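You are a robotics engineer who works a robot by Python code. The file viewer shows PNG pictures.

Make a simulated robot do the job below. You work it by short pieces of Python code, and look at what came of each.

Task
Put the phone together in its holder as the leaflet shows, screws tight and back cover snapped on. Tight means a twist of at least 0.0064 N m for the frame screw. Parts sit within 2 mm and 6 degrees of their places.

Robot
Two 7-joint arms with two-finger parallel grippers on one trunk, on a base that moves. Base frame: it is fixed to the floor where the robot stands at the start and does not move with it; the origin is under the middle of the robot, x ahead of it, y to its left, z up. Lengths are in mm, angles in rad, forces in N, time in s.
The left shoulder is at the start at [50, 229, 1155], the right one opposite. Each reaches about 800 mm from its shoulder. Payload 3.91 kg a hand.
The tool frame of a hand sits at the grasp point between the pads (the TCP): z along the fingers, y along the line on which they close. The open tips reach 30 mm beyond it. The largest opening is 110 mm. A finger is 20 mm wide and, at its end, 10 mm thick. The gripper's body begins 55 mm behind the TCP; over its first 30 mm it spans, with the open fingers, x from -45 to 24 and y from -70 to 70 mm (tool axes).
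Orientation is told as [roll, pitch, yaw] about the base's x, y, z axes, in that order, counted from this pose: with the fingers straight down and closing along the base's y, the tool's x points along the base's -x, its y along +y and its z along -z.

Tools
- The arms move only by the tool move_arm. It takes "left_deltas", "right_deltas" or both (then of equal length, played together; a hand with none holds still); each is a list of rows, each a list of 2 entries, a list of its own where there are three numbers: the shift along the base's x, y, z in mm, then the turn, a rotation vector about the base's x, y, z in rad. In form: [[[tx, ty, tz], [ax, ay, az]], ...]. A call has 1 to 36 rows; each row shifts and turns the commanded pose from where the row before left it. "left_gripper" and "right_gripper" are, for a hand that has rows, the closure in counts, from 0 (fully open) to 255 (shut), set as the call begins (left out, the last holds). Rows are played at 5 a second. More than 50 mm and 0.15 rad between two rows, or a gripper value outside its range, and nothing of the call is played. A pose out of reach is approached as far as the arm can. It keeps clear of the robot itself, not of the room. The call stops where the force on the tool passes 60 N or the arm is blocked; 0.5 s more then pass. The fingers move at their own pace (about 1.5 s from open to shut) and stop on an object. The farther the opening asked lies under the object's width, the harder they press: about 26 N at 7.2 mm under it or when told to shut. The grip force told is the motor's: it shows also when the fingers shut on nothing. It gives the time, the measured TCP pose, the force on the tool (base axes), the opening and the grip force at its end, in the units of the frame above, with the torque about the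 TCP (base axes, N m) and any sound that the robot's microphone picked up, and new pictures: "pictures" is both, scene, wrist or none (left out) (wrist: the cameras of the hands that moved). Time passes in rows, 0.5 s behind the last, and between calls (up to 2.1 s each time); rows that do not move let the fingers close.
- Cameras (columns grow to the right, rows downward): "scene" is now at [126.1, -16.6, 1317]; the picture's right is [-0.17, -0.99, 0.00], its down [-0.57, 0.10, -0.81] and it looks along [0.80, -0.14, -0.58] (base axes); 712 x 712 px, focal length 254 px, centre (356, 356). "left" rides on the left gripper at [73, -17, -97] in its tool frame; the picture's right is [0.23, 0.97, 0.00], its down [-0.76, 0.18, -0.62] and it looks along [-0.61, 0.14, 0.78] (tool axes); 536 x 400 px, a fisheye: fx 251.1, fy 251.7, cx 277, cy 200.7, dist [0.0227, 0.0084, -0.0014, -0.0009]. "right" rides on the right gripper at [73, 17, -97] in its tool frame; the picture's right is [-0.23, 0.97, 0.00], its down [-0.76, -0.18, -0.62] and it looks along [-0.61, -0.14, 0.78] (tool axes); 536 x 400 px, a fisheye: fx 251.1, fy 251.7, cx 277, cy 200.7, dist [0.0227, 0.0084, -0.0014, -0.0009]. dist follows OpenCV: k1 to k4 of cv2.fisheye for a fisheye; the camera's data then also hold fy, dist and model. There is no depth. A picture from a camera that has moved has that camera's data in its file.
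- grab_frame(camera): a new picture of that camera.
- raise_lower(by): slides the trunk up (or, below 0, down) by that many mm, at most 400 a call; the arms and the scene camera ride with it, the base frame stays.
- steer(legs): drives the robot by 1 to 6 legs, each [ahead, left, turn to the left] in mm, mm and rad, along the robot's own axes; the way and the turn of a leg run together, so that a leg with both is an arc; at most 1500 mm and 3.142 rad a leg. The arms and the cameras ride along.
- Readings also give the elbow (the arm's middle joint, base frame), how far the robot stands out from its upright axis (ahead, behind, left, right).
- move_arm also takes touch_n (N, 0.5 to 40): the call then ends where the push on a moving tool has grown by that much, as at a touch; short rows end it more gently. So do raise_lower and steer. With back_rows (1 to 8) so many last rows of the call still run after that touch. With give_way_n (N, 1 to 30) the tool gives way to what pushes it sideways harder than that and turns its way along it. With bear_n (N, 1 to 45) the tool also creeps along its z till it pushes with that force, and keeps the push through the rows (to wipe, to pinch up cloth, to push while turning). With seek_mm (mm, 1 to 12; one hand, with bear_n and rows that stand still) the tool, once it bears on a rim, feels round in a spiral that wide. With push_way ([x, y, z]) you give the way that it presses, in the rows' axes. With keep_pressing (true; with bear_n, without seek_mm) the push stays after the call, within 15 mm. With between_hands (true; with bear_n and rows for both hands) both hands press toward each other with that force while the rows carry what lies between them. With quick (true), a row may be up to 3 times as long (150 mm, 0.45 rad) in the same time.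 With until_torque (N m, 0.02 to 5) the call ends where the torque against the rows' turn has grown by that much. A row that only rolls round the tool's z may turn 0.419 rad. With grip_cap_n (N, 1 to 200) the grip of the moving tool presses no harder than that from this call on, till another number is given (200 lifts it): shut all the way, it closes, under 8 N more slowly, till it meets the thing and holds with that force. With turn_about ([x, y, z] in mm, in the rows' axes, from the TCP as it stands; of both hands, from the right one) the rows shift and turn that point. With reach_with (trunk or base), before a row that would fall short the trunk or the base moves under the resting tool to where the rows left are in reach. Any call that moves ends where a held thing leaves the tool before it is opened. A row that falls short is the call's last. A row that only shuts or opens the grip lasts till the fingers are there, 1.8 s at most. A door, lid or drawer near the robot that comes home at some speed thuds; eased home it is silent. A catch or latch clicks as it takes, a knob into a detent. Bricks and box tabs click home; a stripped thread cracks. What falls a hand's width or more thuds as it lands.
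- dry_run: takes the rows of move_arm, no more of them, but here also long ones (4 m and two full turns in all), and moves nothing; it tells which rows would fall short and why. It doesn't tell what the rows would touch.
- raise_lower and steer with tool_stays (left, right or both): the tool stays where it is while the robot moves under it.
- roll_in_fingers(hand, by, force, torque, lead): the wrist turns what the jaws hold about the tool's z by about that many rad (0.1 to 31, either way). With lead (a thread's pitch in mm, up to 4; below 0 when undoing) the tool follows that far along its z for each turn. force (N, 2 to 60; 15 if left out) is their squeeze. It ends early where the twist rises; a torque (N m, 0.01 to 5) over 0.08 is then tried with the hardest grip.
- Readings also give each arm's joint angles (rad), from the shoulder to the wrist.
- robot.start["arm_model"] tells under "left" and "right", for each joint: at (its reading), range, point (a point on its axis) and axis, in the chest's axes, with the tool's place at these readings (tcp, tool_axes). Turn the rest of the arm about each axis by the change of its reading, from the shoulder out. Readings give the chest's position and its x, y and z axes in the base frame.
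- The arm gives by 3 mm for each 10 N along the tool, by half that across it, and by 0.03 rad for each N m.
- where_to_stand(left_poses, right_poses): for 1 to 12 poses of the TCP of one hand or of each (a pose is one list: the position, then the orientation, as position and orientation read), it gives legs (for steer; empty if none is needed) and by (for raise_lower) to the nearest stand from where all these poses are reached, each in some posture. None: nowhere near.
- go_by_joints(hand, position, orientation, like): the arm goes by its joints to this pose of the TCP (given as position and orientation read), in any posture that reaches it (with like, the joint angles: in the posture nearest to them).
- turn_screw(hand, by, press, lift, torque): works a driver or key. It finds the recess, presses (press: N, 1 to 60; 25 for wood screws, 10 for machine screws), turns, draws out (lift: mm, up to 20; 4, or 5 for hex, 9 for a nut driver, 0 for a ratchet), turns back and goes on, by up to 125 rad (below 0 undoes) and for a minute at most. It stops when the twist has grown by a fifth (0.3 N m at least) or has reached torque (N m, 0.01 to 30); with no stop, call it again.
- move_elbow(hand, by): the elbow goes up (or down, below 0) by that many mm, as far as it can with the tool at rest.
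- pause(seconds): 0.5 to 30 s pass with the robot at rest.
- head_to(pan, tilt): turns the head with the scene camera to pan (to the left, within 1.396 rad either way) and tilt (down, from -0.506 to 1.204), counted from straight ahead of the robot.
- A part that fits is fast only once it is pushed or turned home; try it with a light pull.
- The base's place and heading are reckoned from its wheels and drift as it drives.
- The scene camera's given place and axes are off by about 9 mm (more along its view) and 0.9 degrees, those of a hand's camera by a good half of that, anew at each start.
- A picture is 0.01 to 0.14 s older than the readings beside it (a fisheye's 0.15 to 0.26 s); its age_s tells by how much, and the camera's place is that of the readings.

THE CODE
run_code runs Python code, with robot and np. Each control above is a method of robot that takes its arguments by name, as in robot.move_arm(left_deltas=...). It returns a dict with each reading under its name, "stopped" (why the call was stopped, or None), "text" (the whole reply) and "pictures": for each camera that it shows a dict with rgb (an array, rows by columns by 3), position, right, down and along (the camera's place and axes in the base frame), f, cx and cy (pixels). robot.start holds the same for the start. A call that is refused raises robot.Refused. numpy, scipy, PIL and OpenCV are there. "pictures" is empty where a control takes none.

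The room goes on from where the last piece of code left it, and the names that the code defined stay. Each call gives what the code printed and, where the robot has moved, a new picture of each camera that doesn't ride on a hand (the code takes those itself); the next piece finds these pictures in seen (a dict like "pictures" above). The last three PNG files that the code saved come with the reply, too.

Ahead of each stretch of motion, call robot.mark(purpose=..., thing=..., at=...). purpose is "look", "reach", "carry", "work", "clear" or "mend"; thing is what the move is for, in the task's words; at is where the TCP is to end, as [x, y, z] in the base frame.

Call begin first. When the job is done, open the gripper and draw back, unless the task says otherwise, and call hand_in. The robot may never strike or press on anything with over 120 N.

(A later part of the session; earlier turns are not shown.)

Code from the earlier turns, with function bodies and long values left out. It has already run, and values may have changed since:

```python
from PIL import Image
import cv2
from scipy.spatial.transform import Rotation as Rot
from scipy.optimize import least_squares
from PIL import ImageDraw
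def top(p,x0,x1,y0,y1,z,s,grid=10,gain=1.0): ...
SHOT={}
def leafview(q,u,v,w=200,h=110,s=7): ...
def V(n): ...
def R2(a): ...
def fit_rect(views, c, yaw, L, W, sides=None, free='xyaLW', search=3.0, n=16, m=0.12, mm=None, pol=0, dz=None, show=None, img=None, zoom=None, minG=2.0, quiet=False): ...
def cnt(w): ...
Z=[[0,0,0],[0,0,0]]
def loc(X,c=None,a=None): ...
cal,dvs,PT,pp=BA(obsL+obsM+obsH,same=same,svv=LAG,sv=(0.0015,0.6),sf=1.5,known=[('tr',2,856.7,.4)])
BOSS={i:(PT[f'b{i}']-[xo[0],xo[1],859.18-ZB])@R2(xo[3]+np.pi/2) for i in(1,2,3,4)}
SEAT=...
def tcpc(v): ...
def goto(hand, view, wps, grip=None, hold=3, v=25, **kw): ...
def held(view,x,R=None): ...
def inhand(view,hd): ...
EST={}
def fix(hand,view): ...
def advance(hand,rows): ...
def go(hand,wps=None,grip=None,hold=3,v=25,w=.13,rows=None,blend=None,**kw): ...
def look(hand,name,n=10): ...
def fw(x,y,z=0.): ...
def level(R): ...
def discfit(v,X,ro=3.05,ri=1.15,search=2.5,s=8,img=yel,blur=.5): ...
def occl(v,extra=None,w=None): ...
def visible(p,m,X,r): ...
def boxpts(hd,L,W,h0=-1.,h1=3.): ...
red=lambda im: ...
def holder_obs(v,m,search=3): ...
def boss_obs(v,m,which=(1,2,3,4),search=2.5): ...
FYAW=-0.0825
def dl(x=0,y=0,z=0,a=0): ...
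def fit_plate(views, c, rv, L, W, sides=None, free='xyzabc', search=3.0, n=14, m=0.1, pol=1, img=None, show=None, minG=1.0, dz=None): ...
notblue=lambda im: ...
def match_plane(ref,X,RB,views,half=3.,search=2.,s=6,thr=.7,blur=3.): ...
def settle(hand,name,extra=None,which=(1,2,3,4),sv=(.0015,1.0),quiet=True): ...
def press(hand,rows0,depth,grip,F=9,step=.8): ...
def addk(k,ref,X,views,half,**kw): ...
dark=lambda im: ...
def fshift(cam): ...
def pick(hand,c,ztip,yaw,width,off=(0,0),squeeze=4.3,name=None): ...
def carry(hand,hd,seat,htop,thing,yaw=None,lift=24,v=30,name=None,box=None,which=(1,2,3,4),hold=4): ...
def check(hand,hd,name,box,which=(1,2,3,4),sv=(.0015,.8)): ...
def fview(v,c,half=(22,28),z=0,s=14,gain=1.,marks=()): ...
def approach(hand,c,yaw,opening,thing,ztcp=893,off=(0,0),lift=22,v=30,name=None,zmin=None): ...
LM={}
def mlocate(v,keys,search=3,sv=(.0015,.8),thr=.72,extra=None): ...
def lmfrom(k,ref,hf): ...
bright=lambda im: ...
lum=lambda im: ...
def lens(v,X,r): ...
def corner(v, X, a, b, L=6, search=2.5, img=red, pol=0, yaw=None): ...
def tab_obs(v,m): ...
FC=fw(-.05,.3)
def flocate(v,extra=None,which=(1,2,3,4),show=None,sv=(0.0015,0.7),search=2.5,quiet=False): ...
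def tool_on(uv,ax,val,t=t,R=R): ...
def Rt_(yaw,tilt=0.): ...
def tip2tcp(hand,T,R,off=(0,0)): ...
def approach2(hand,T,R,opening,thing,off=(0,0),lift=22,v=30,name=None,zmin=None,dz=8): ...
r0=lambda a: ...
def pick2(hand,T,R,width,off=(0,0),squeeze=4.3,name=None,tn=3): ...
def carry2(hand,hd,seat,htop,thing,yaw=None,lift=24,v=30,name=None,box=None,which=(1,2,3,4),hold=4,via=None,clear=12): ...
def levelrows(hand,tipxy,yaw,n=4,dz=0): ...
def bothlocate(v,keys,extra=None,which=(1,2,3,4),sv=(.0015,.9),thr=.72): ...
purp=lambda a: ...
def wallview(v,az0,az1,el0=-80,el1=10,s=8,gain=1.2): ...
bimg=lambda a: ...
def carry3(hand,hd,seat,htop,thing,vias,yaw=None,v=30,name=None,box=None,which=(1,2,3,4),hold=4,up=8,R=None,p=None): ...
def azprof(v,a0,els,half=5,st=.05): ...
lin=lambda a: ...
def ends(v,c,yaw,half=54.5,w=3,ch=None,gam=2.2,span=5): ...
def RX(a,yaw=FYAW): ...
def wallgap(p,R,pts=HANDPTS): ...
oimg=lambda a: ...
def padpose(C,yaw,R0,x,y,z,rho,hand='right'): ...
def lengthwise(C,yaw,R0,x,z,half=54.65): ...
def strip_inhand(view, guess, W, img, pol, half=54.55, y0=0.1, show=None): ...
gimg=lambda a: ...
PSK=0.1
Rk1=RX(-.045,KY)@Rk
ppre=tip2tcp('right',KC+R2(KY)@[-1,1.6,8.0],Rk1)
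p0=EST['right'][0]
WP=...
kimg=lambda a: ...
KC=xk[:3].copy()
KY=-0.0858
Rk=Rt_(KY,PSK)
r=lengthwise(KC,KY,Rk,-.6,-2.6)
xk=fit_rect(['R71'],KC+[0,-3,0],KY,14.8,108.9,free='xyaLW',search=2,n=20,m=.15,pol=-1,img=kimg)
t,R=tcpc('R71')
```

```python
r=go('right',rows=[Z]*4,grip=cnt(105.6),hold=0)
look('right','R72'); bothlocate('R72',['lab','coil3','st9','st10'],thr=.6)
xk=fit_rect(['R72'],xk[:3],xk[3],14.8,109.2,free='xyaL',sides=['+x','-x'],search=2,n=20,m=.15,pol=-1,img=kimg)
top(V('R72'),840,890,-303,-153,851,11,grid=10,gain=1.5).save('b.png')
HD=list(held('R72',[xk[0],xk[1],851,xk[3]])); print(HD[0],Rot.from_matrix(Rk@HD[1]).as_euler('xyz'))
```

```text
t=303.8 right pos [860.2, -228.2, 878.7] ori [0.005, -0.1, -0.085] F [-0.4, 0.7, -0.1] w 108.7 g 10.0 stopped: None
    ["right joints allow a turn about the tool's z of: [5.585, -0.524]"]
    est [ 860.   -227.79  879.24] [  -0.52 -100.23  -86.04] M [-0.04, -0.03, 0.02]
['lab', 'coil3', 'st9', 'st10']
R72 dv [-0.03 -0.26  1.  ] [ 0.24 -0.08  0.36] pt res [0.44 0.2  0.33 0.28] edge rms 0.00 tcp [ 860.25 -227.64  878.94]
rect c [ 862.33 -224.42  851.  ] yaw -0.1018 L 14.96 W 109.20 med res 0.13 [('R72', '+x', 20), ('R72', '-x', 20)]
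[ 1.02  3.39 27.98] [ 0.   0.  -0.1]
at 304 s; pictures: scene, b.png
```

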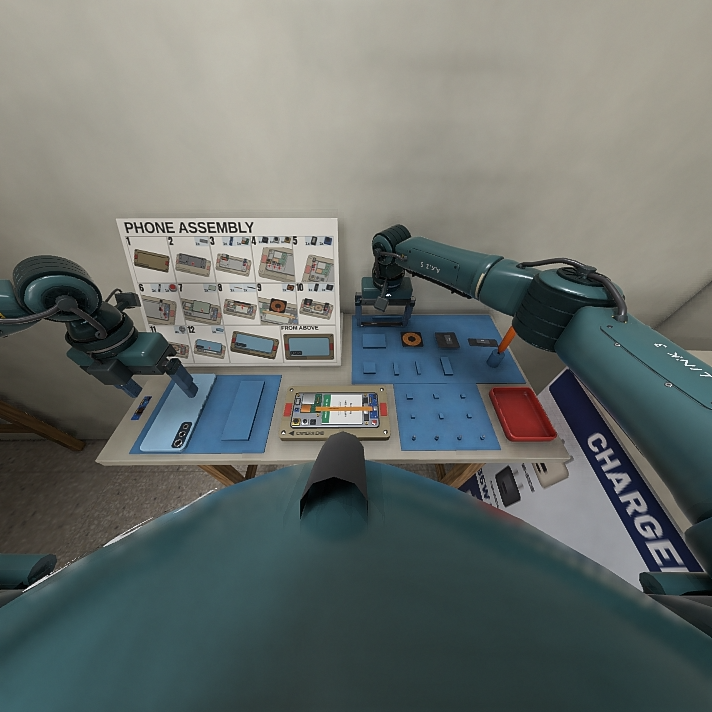

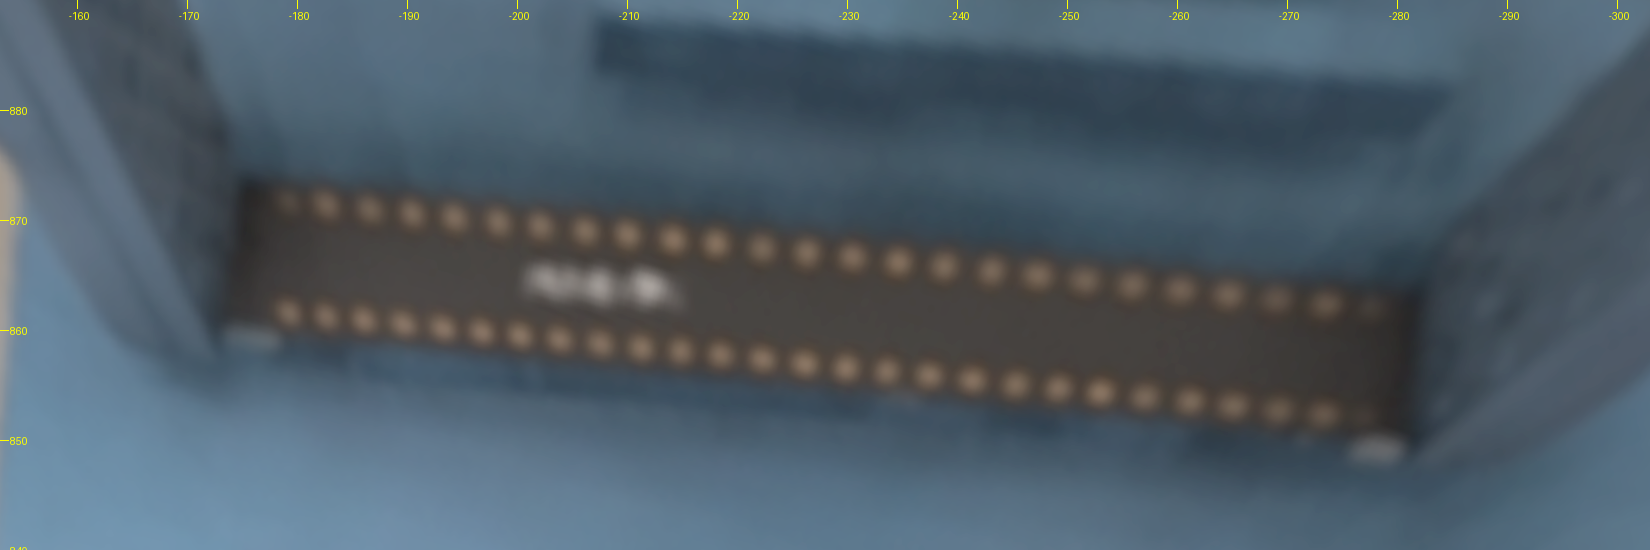

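```python
HD=list(held('R72',[862.15,-227.6,850.8,xk[3]])); print(HD[0]); HD[0][1]=0.1
p0=EST['right'][0]
l=carry3('right',HD,SEAT['bk'],9.5,'black flex cable',[(p0+[-2,0,9],None,3),(p0+[-20,2,20],None,11),(np.array([785,-219,908.]),None,24),(np.array([715,-198,911.]),None,28)],name='R73',box=(15,110,-2,1),v=28,up=3)
l=check('right',HD,'R73',(15,110,-2,1))
c_,a_=inhand('R73',HD)
x=fit_rect(['R73'],c_,a_,14.5,74,free='xaL',sides=['+x','-x'],search=2,n=20,m=.1,pol=0); print(loc(x[:3],FC,FYAW),x[3]-FYAW)
fview('R73',(15,-16),half=(24,68),z=l[2],s=12,gain=1.2,marks=[SEAT['bk']]).save('b.png')
```

```text
[ 0.94  0.2  28.18]
t=308.9 right pos [634.3, -115.9, 894.5] ori [0.004, -0.1, -0.068] F [0.2, -0.4, -0.1] w 108.7 g 10.2 stopped: None
    ["right joints allow a turn about the tool's z of: [4.712, -1.396]"]
    est [ 633.71 -116.05  895.82] [   1.19 -100.25  -67.81] M [0.01, -0.01, -0.02]
R73 ['H3', 'H4', 'tr', 'tx1', 'tx2', 'F2', 'F3', 'Tl1', 'Tl3', 'Tl2', 'Tl4', 'Tr2', 'Tr3', 'Tr4'] dv [-0.17 -0.14 -0.99] part [ 19.33 -15.98   9.54] yaw -0.0003 tips 7.68
R73 ['H3', 'H4', 'tr', 'tx1', 'tx2', 'F2', 'F3', 'Tl1', 'Tl3', 'Tl2', 'Tl4', 'Tr2', 'Tr3', 'Tr4'] dv [-0.04 -0.02 -0.02] part [ 19.33 -15.98   9.55] yaw -0.0003 tips 7.69
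rect c [ 634.58 -115.98  868.3 ] yaw -0.0800 L 13.94 W 74.00 med res 0.10 [('R73', '+x', 20), ('R73', '-x', 20)]
[ 19.12 -16.     9.55] 0.002500712578328637
at 309 s; pictures: scene, b.png
```

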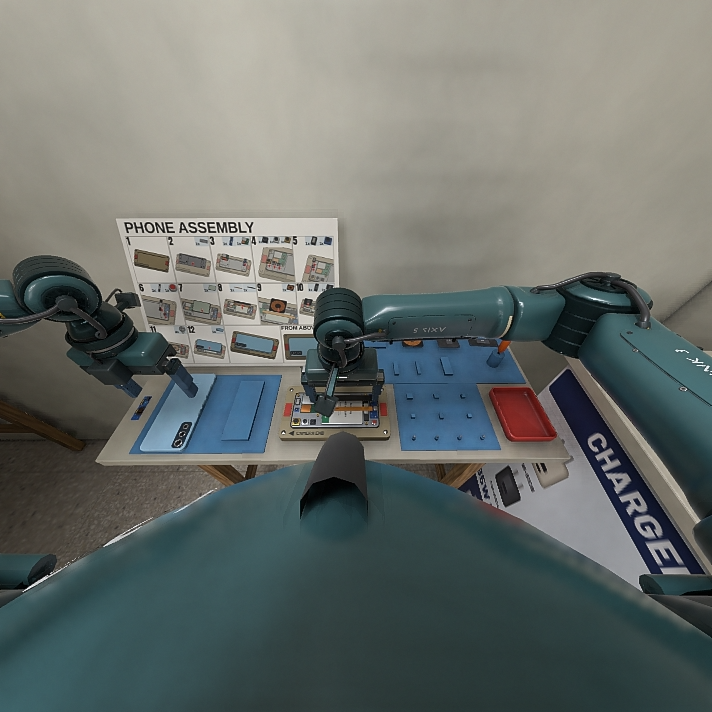

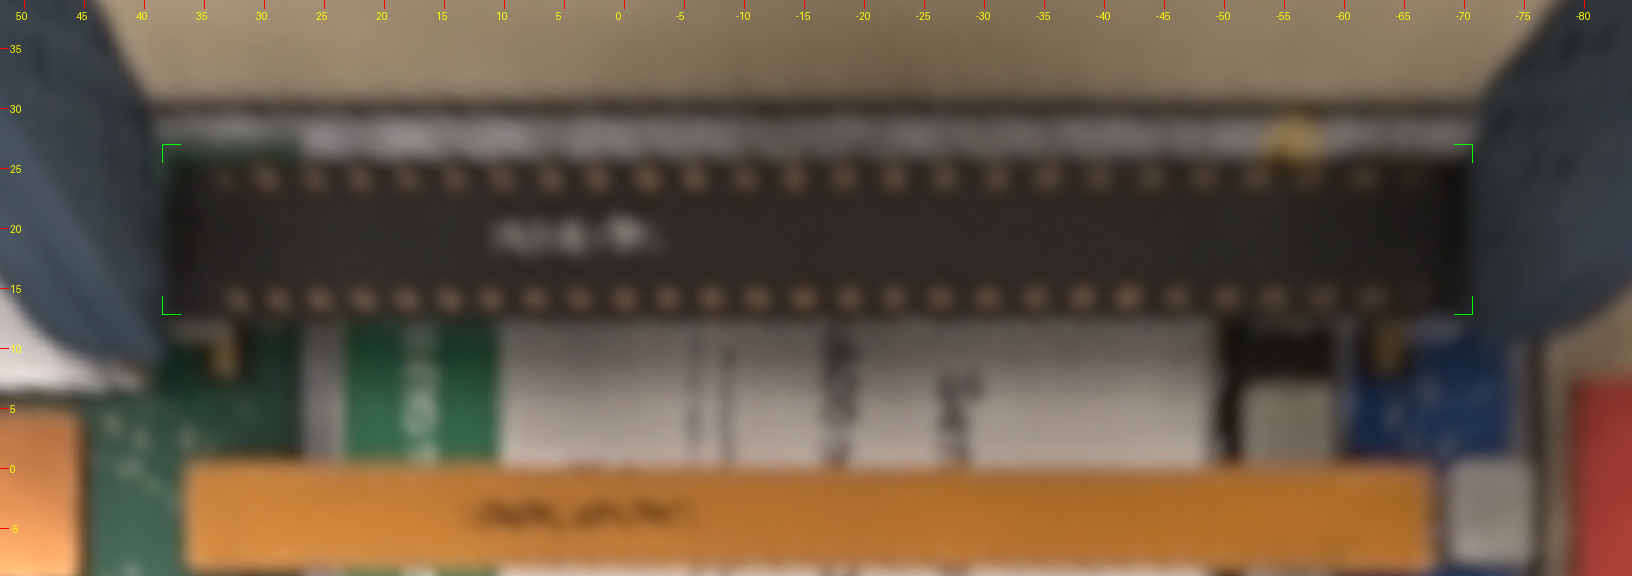

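```python
r=go('right',rows=[dl(.25,0,-1.6),dl(.25,0,-1.4),dl(z=-1),dl(z=-.7),dl(z=-.5),dl(z=-.3)],hold=3,touch_n=2.5)
l=check('right',HD,'R74',(15,110,-2,1))
fview('R74',(15,-16),half=(24,68),z=l[2],s=12,gain=1.2,marks=[SEAT['bk']]).save('a.png')
if abs(l[1]+16.1)<.7 and abs(l[0]-19.75)<.7 and l[2]<5.6:
    robot.mark(purpose='clear',thing='black flex cable',at=list(map(float,EST['right'][0]+[0,0,6])))
    r=go('right',rows=[Z]*3+[dl(z=1.2),dl(z=1.8),dl(z=1.8),dl(z=1.2)],grip=0,hold=3)
    look('right','R75'); flocate('R75',quiet=True); fix('right','R75'); print(loc(EST['right'][0]+EST['right'][1]@[0,0,30],FC,FYAW))
    x=fit_rect(['R75'],fw(19.9,-16,3.3),FYAW,14.2,74,free='xaL',sides=['+x','-x'],search=2,n=20,m=.1,pol=0); print(loc(x[:3],FC,FYAW),x[3]-FYAW)
    fview('R75',(15,-16),half=(24,68),z=3.3,s=12,gain=1.2,marks=[SEAT['bk'],SEAT['or']]).save('b.png')
```

```text
t=310.9 right pos [634.1, -116.1, 891.4] ori [0.004, -0.1, -0.068] F [0.2, 0.6, 0.1] w 108.7 g 9.9 stopped: None
    ["right joints allow a turn about the tool's z of: [4.712, -1.396]"]
    est [ 633.38 -116.05  890.94] [   1.78 -100.55  -68.17] M [-0.01, -0.03, -0.03]
R74 ['H3', 'H4', 'tr', 'tx1', 'tx2', 'F2', 'F3', 'Tl1', 'Tl3', 'Tl2', 'Tl4', 'Tr2', 'Tr3', 'Tr4'] dv [-0.04 -0.39 -0.64] part [ 19.11 -15.84   4.24] yaw -0.0000 tips 2.38
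t=313.1 right pos [634.6, -116.6, 896.1] ori [0.004, -0.1, -0.068] F [0.3, 0.5, -0.5] w 109.9 g 0.0 stopped: None
    ["right joints allow a turn about the tool's z of: [4.712, -1.396]"]
    est [ 632.68 -115.85  897.13] [   1.82 -100.54  -67.93] M [0.0, 0.0, 0.05]
[ 20.56 -15.93   8.32]
rect c [ 634.21 -116.05  862.05] yaw -0.0726 L 13.74 W 74.00 med res 0.10 [('R75', '+x', 20), ('R75', '-x', 20)]
[ 18.76 -16.09   3.3 ] 0.009942118079804774
at 313 s; pictures: scene, a.png, b.png
```

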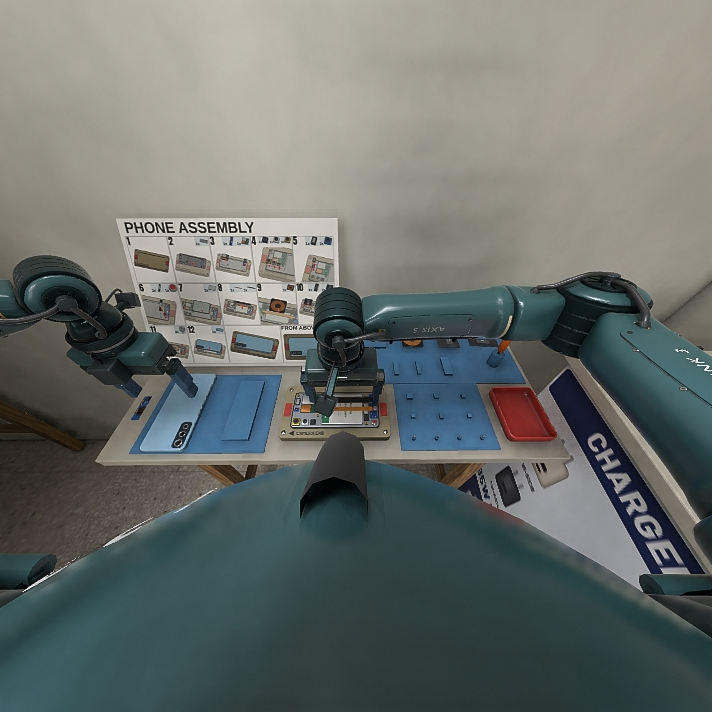

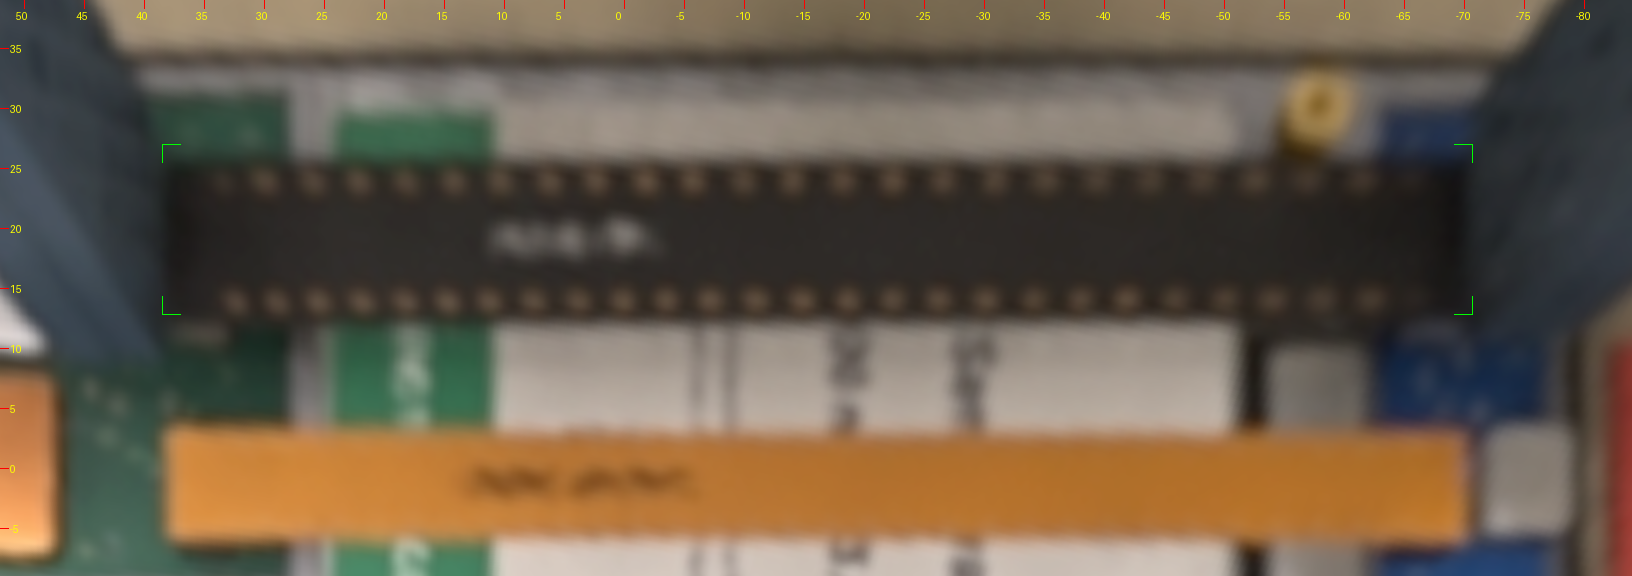

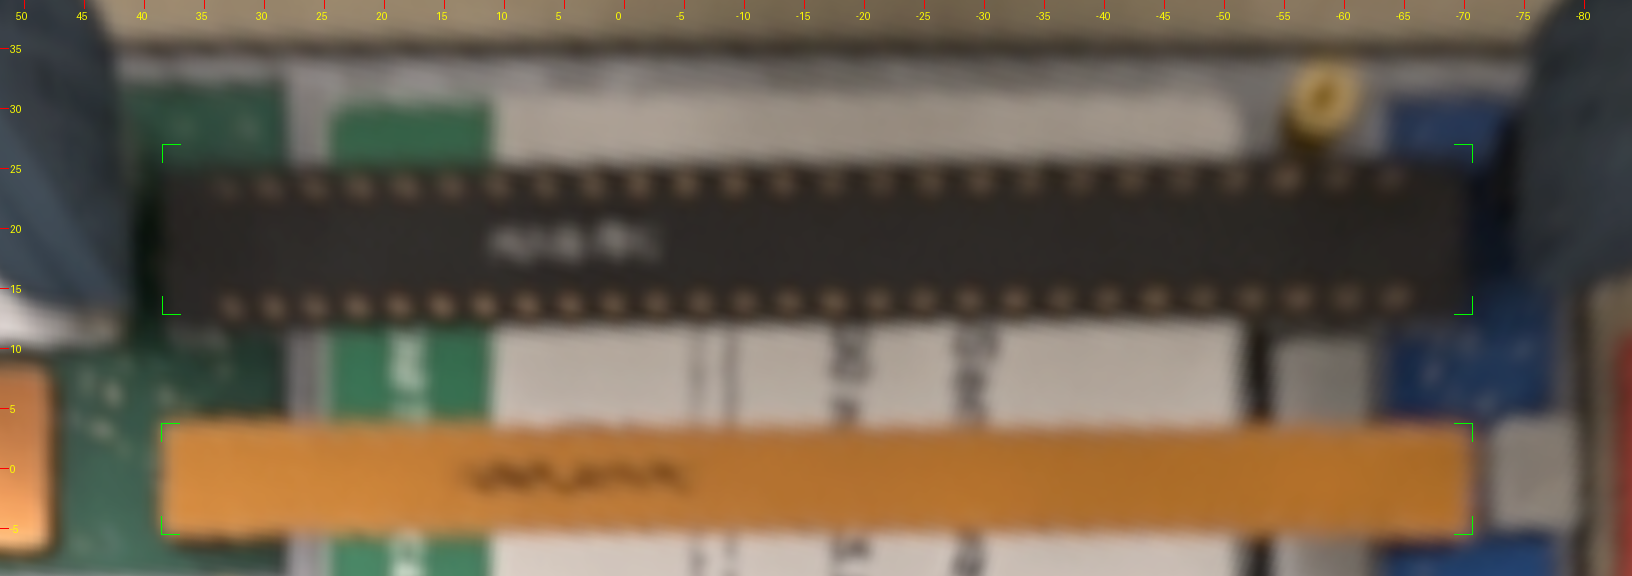

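```python
robot.mark(purpose='work',thing='black flex cable',at=list(map(float,fw(19.5,-16.1,33.2))))
rows=levelrows('right',(18.3,-16.3),FYAW,3,-3.0)+[dl(z=-.9),dl(.1,0,-.8)]+[dl(.35,0,-.6)]*3+[dl(z=-.9)]*7
r=go('right',rows=rows,grip=cnt(94),hold=1,touch_n=19)
print(r.get('heard'),loc(EST['right'][0]-[0,0,30],FC,FYAW))
```

```text
t=316.5 right pos [638.1, -117.0, 891.2] ori [-0.005, -0.007, -0.085] F [2.2, -3.9, 16.1] w 94.5 g 0.2 stopped: None
    ["right joints allow a turn about the tool's z of: [4.712, -1.396]", 'heard: snap']
    est [ 635.56 -116.56  884.27] [ -0.    0.  -82.5] M [-0.03, 0.0, 0.03]
snap [ 20.15 -16.49  -4.48]
at 317 s; pictures: scene
```

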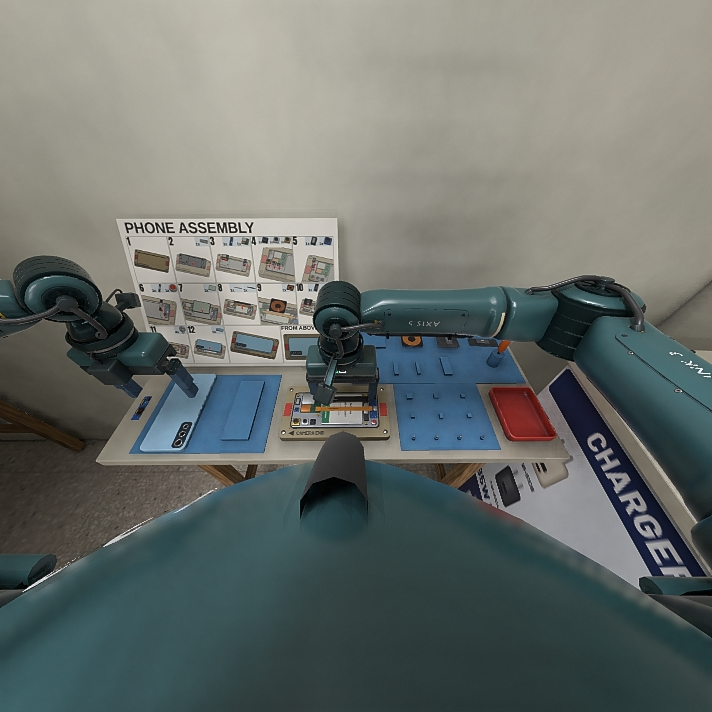

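```python
look('right','R76'); 
leafview(SHOT['L0'],370,163,84,84,14).save('a.png')
leafview(SHOT['L5'],55,247,84,84,14).save('b.png')
for k in('L0','L5','L3','L4','L1','L2'): print(k,SHOT[k]['cam'],SHOT[k]['position'],SHOT[k]['rgb'].shape)
```

```text
L0 left [ 657.47  -21.93 1039.87] (400, 536, 3)
L5 left [663.97 254.77 961.25] (400, 536, 3)
L3 left [ 683.08  115.37 1032.01] (400, 536, 3)
L4 left [ 698.67  245.37 1029.71] (400, 536, 3)
L1 left [ 703.66  -22.1  1105.8 ] (400, 536, 3)
L2 left [ 722.78  101.44 1105.59] (400, 536, 3)
at 317 s; pictures: a.png, b.png
```

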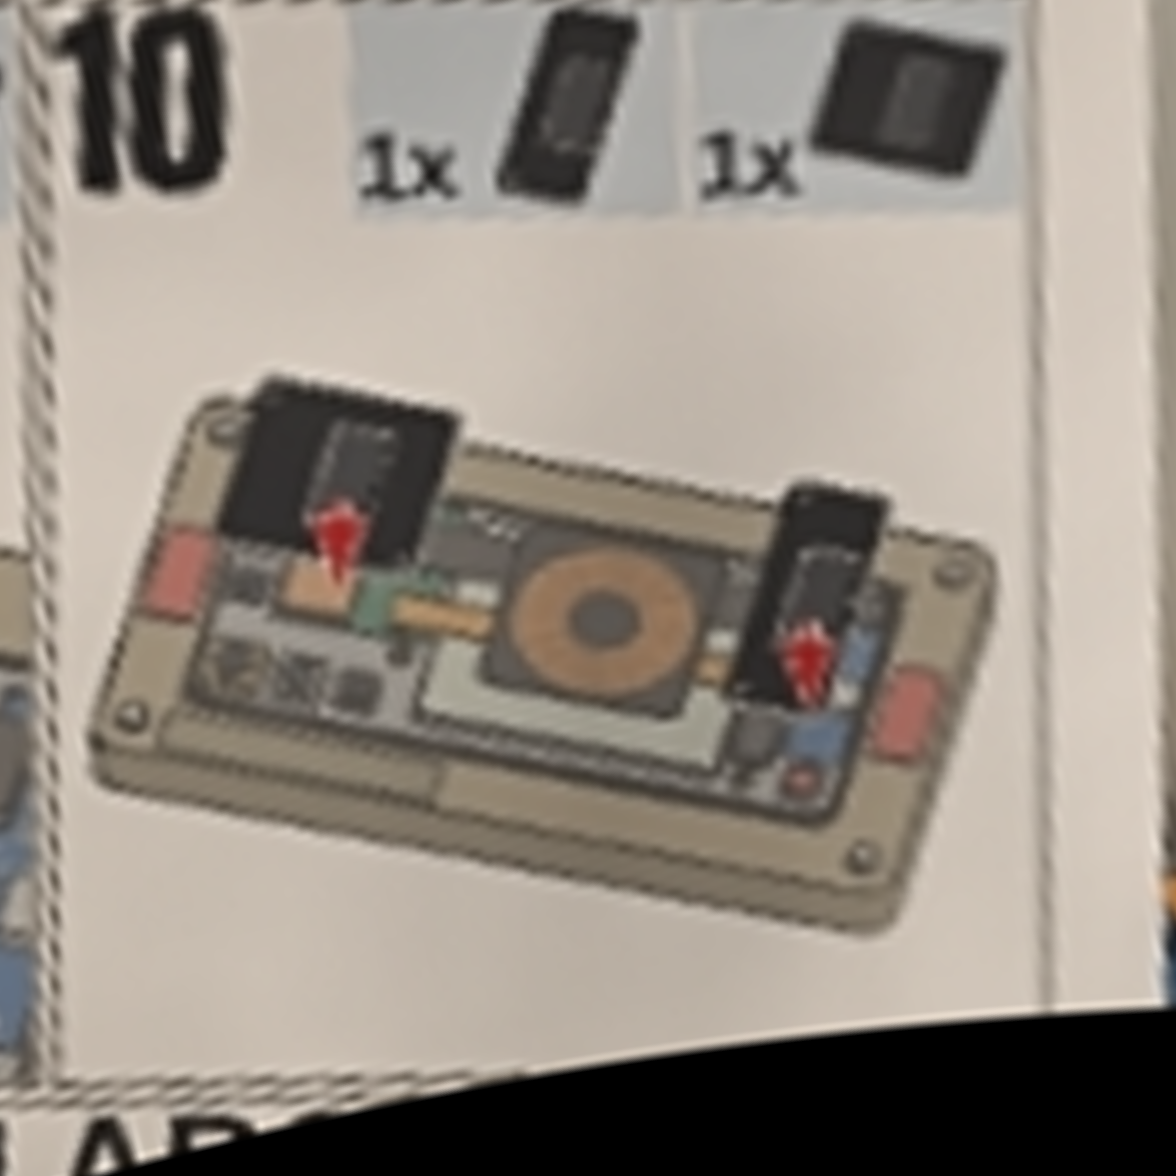

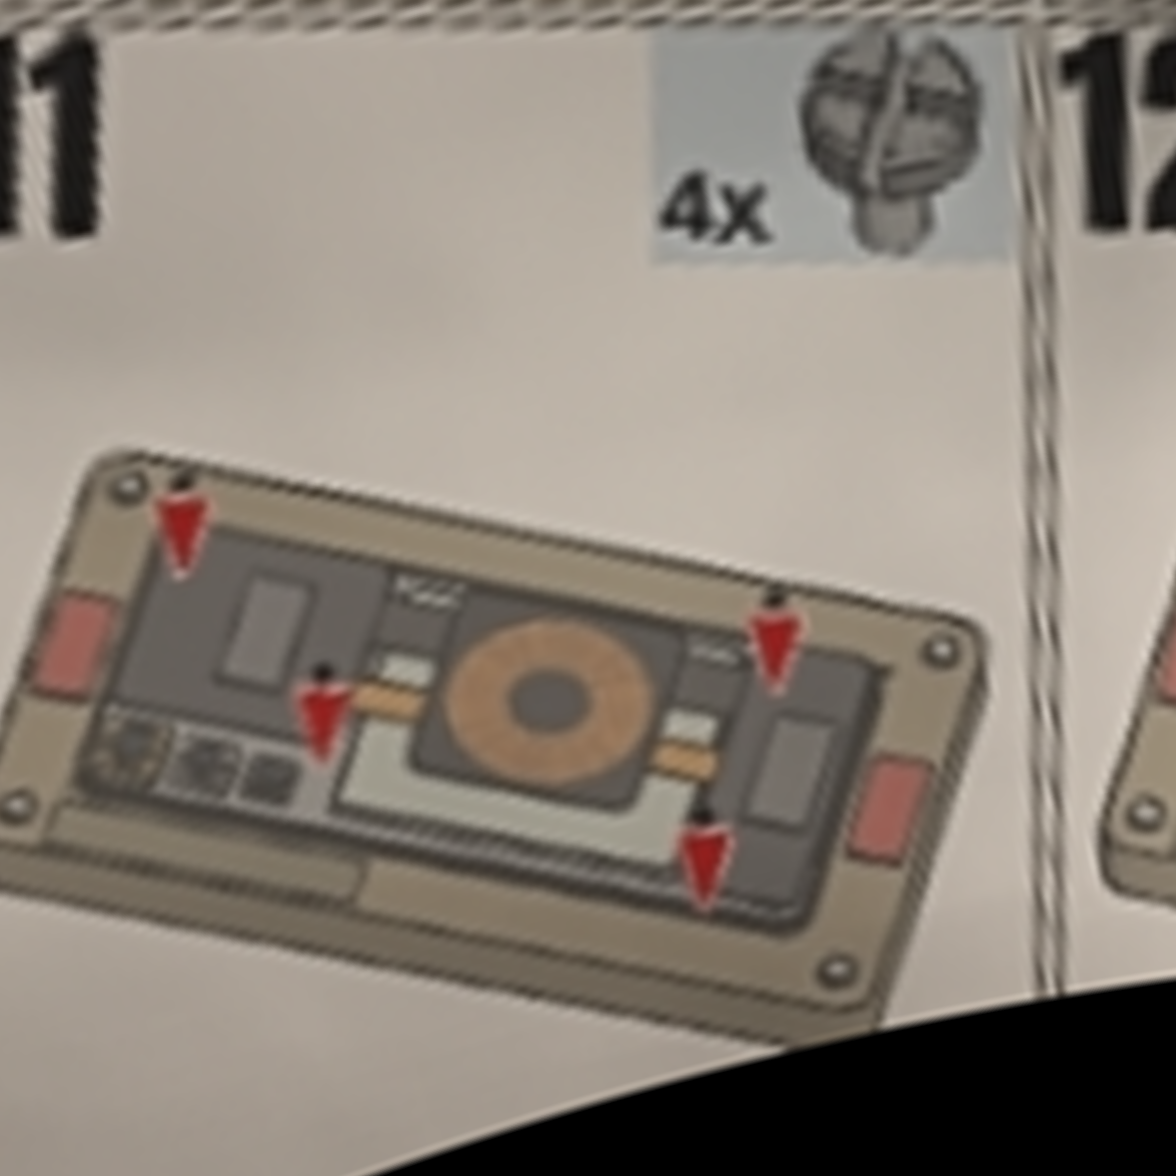

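```python
for k in PT:
    if k[0] in 'HT': print(k,loc(PT[k],FC,FYAW))
P10=np.array(leafview(SHOT['L0'],370,163,84,84,14)); P11=np.array(leafview(SHOT['L5'],50,247,94,84,14))
Image.fromarray(P11).crop((0,420,1100,1080)).resize((1650,990),Image.BICUBIC).save('b.png')
Image.fromarray(P10).crop((60,360,1040,960)).resize((1715,1050),Image.BICUBIC).save('a.png')
```

```text
H1 [46.03 92.94 -1.63]
H2 [ 45.97 -92.71  -1.8 ]
H3 [-45.82 -92.7   -1.59]
H4 [-45.75  93.02  -1.66]
Tl1 [13.92 98.86 -0.93]
Tl2 [13.94 86.13 -0.92]
Tl3 [-13.73  98.87  -0.95]
Tl4 [-13.74  86.11  -0.97]
Tr1 [ 13.92 -85.89  -0.97]
Tr2 [-13.72 -85.84  -1.  ]
Tr3 [-13.7  -98.67  -0.83]
Tr4 [ 13.89 -98.68  -0.86]
at 317 s; pictures: b.png, a.png
```

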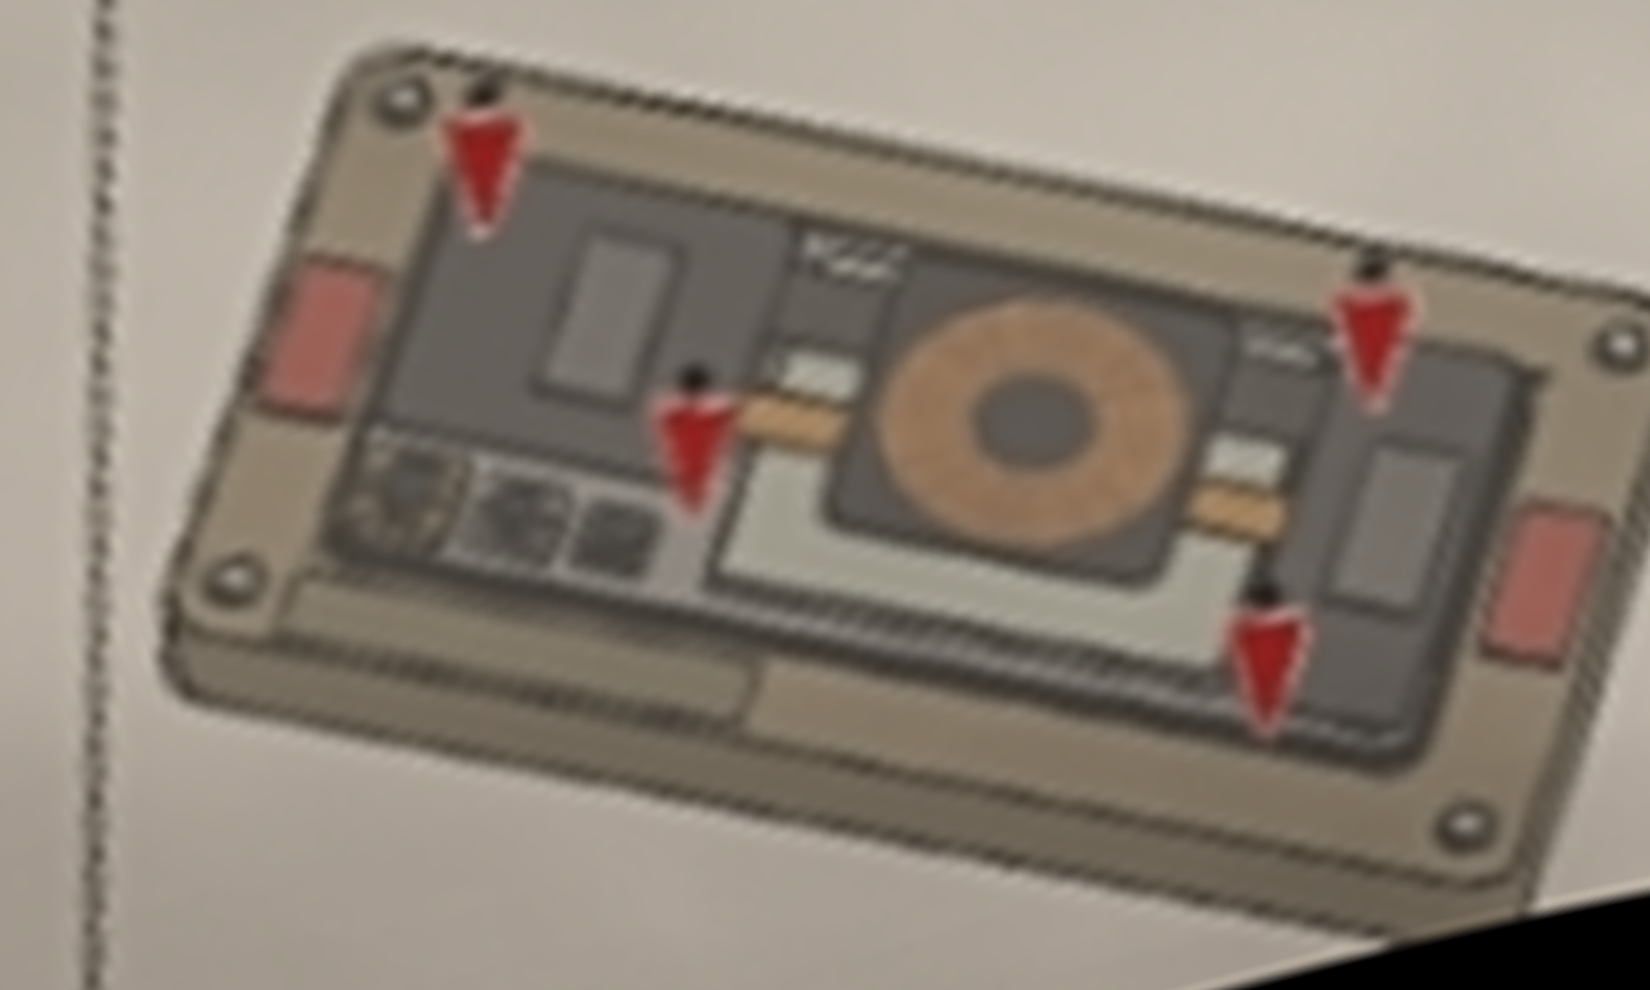

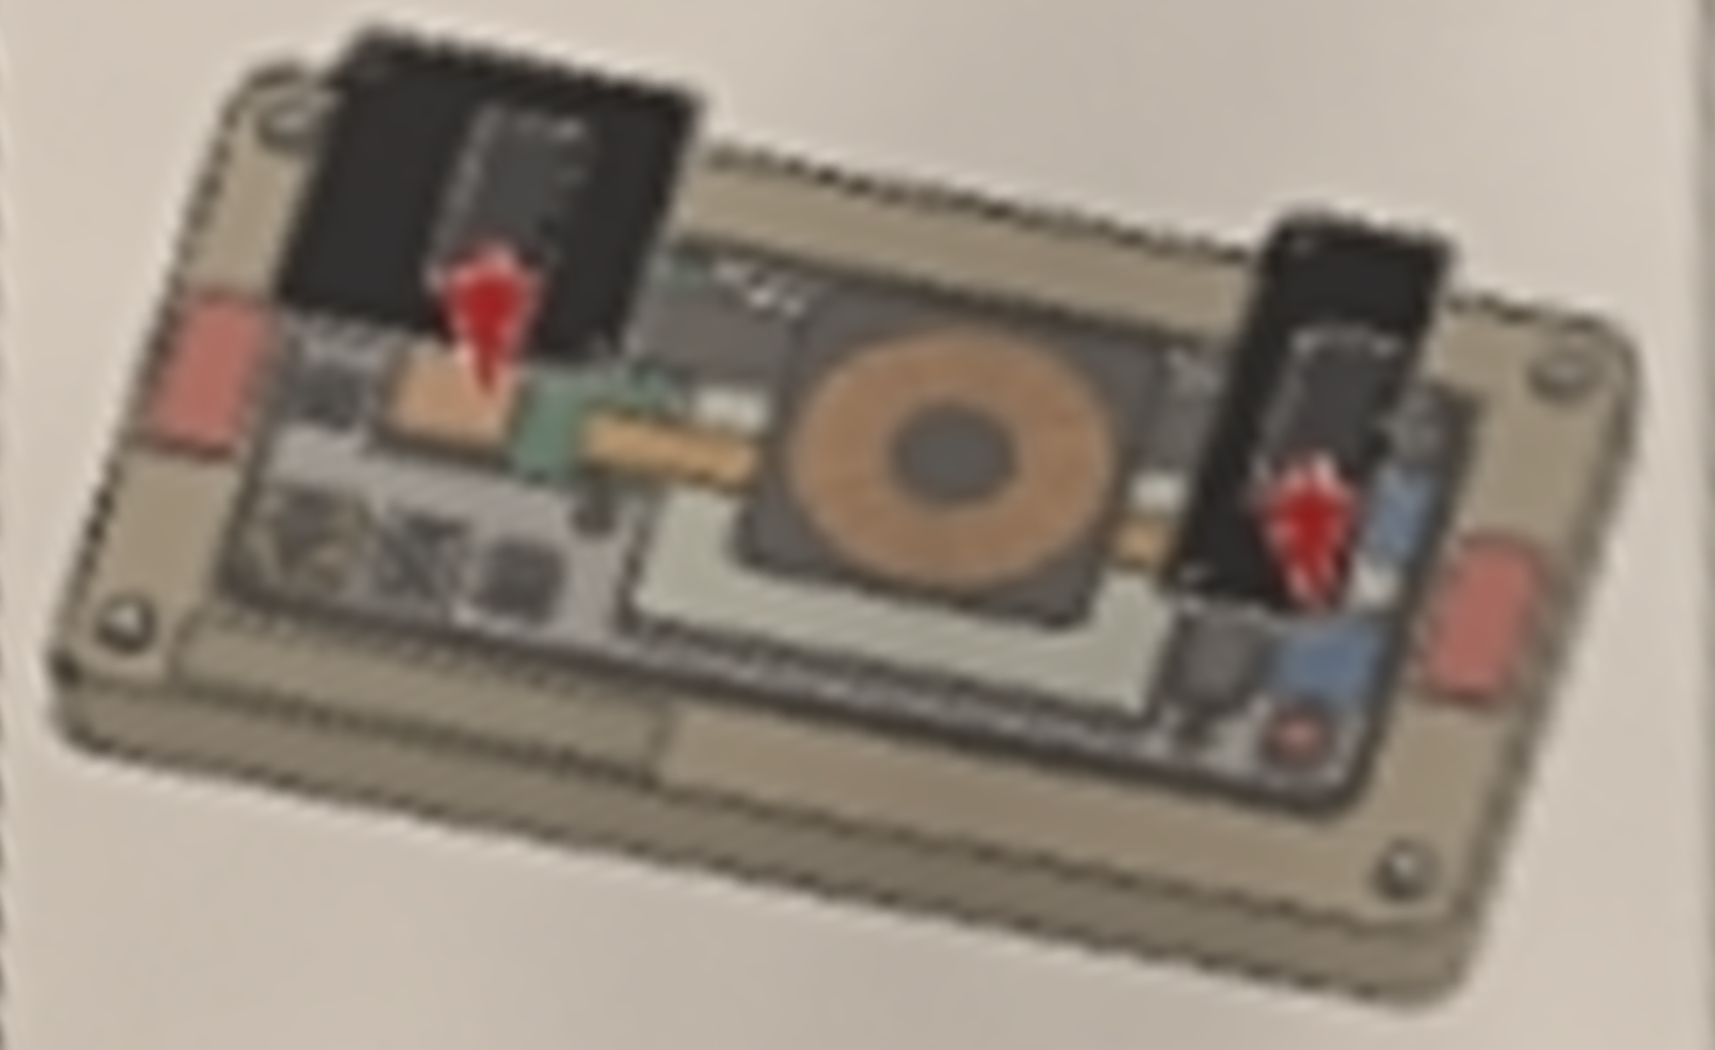

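```python
def ellc(P,c,r,img,rad=None):
    # centre of blob by thresholded moments
    A=img(P.astype(float)); x0,y0=int(c[0]-r),int(c[1]-r); S=A[y0:y0+2*r,x0:x0+2*r]; th=(np.percentile(S,97)+np.percentile(S,20))/2
    M=(S>th).astype(np.uint8); n,lb,st,ce=cv2.connectedComponentsWithStats(M); k=1+np.argmax(st[1:,4]); cs,_=cv2.findContours((lb==k).astype(np.uint8),cv2.RETR_CCOMP,cv2.CHAIN_APPROX_NONE)
    cs=sorted(cs,key=len,reverse=True); out=[]
    for cc in cs[:2]:
        if len(cc)>30: m=cv2.moments(cc); out.append((m['m10']/m['m00']+x0,m['m01']/m['m00']+y0))
    return np.array(out)
rimg=lambda a:a[...,0]-a[...,1]; o2=lambda a:a[...,0]-a[...,2]
def panel(P,scr,tabs,coil,rc):
    T=[ellc(P,t,75,rimg)[0] for t in tabs]; C=ellc(P,coil,rc,rimg)
    X=np.array([[46,92.9,-1.7],[46,-92.7,-1.7],[-45.8,-92.7,-1.7],[-45.8,93,-1.7],[.1,92.5,-.95],[.1,-92.3,-.9]]); U=np.array(list(scr)+T)
    def pj(q,X):
        az,el,s,u0,v0,roll,f=q[:7]; r_=np.array([np.sin(az),-np.cos(az),0]); fw_=np.array([np.cos(az)*np.cos(el),np.sin(az)*np.cos(el),-np.sin(el)]); dn=np.cross(fw_,r_)
        a=X@r_;b=X@dn;k=1/(1+f*1e-3*(X@fw_)); a,b=a*k*s,b*k*s*q[7]
        return np.c_[u0+a*np.cos(roll)-b*np.sin(roll),v0+a*np.sin(roll)+b*np.cos(roll)]
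    rr=least_squares(lambda q:np.r_[(pj(q,X)-U).ravel(),(q[7]-1)*200,q[5]*100],[.25,.95,4,*U.mean(0),0,0,1]); q=rr.x
    print(np.round(q,3),'res',np.round(rr.fun[:12],1))
    for z in(3.3,4.5):
        print('z',z,[least_squares(lambda w:(pj(q,np.array([[w[0],w[1],z]]))[0]-c),[0,0]).x for c in C])
    def tv(z,s=8):
        gx,gy=np.meshgrid(np.arange(50,-50,-1/s),np.arange(105,-105,-1/s),indexing='ij'); uv=pj(q,np.c_[gx.ravel(),gy.ravel(),np.full(gx.size,z)]).astype(np.float32).reshape(*gx.shape,2)
        I=Image.fromarray(cv2.remap(P,uv[...,0],uv[...,1],cv2.INTER_CUBIC)).point(lambda x:255*(x/255)**.75); dd=ImageDraw.Draw(I)
        for x in range(-40,50,10): dd.line([(0,(50-x)*s),(12,(50-x)*s)],fill='yellow'); dd.text((14,(50-x)*s-5),str(x),fill='yellow')
        for y in range(-100,105,10): dd.line([((105-y)*s,0),((105-y)*s,12)],fill='yellow'); dd.text(((105-y)*s-6,14),str(y),fill='yellow')
        for k,b in BOSS.items(): u,v=(105-b[1])*s,(50-b[0])*s; dd.ellipse([u-5,v-5,u+5,v+5],outline='cyan')
        return I
    return q,pj,tv
f11=lambda u,v:(u/1.5,420+v/1.5); f10=lambda u,v:(60+u/1.75,360+v/1.75)
q11,pj,tv11=panel(P11,[f11(402,101),f11(1621,347),f11(1465,827),f11(233,581)],[f11(322,338),f11(1545,582)],f11(1032,421),125)
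q10,pj,tv10=panel(P10,[f10(291,122),f10(1561,372),f10(1404,869),f10(126,621)],[f10(210,370),f10(1480,617)],f10(953,457),108)
tv11(4.3).save('a.png'); tv10(4.3).save('b.png')
```

```text
[  0.28   0.91   4.56 619.91 723.9   -0.02   0.17   1.  ] res [-0.7  0.5  0.2 -0.5  0.6  0.8  0.9 -1.5 -0.3  0.4 -0.7  0.3]
z 3.3 [array([  7.25, -13.68]), array([  7.32, -13.65])]
z 4.5 [array([  6.35, -13.93]), array([  6.41, -13.9 ])]
[  0.26   0.91   4.05 543.27 639.84  -0.01   0.06   1.  ] res [-1.1  1.2  0.6  0.1  0.3  1.   0.4 -0.1  0.6 -1.4 -0.8 -0.8]
z 3.3 [array([  6.91, -13.63]), array([  6.89, -13.64])]
z 4.5 [array([  6.  , -13.86]), array([  5.98, -13.88])]
at 317 s; pictures: a.png, b.png
```

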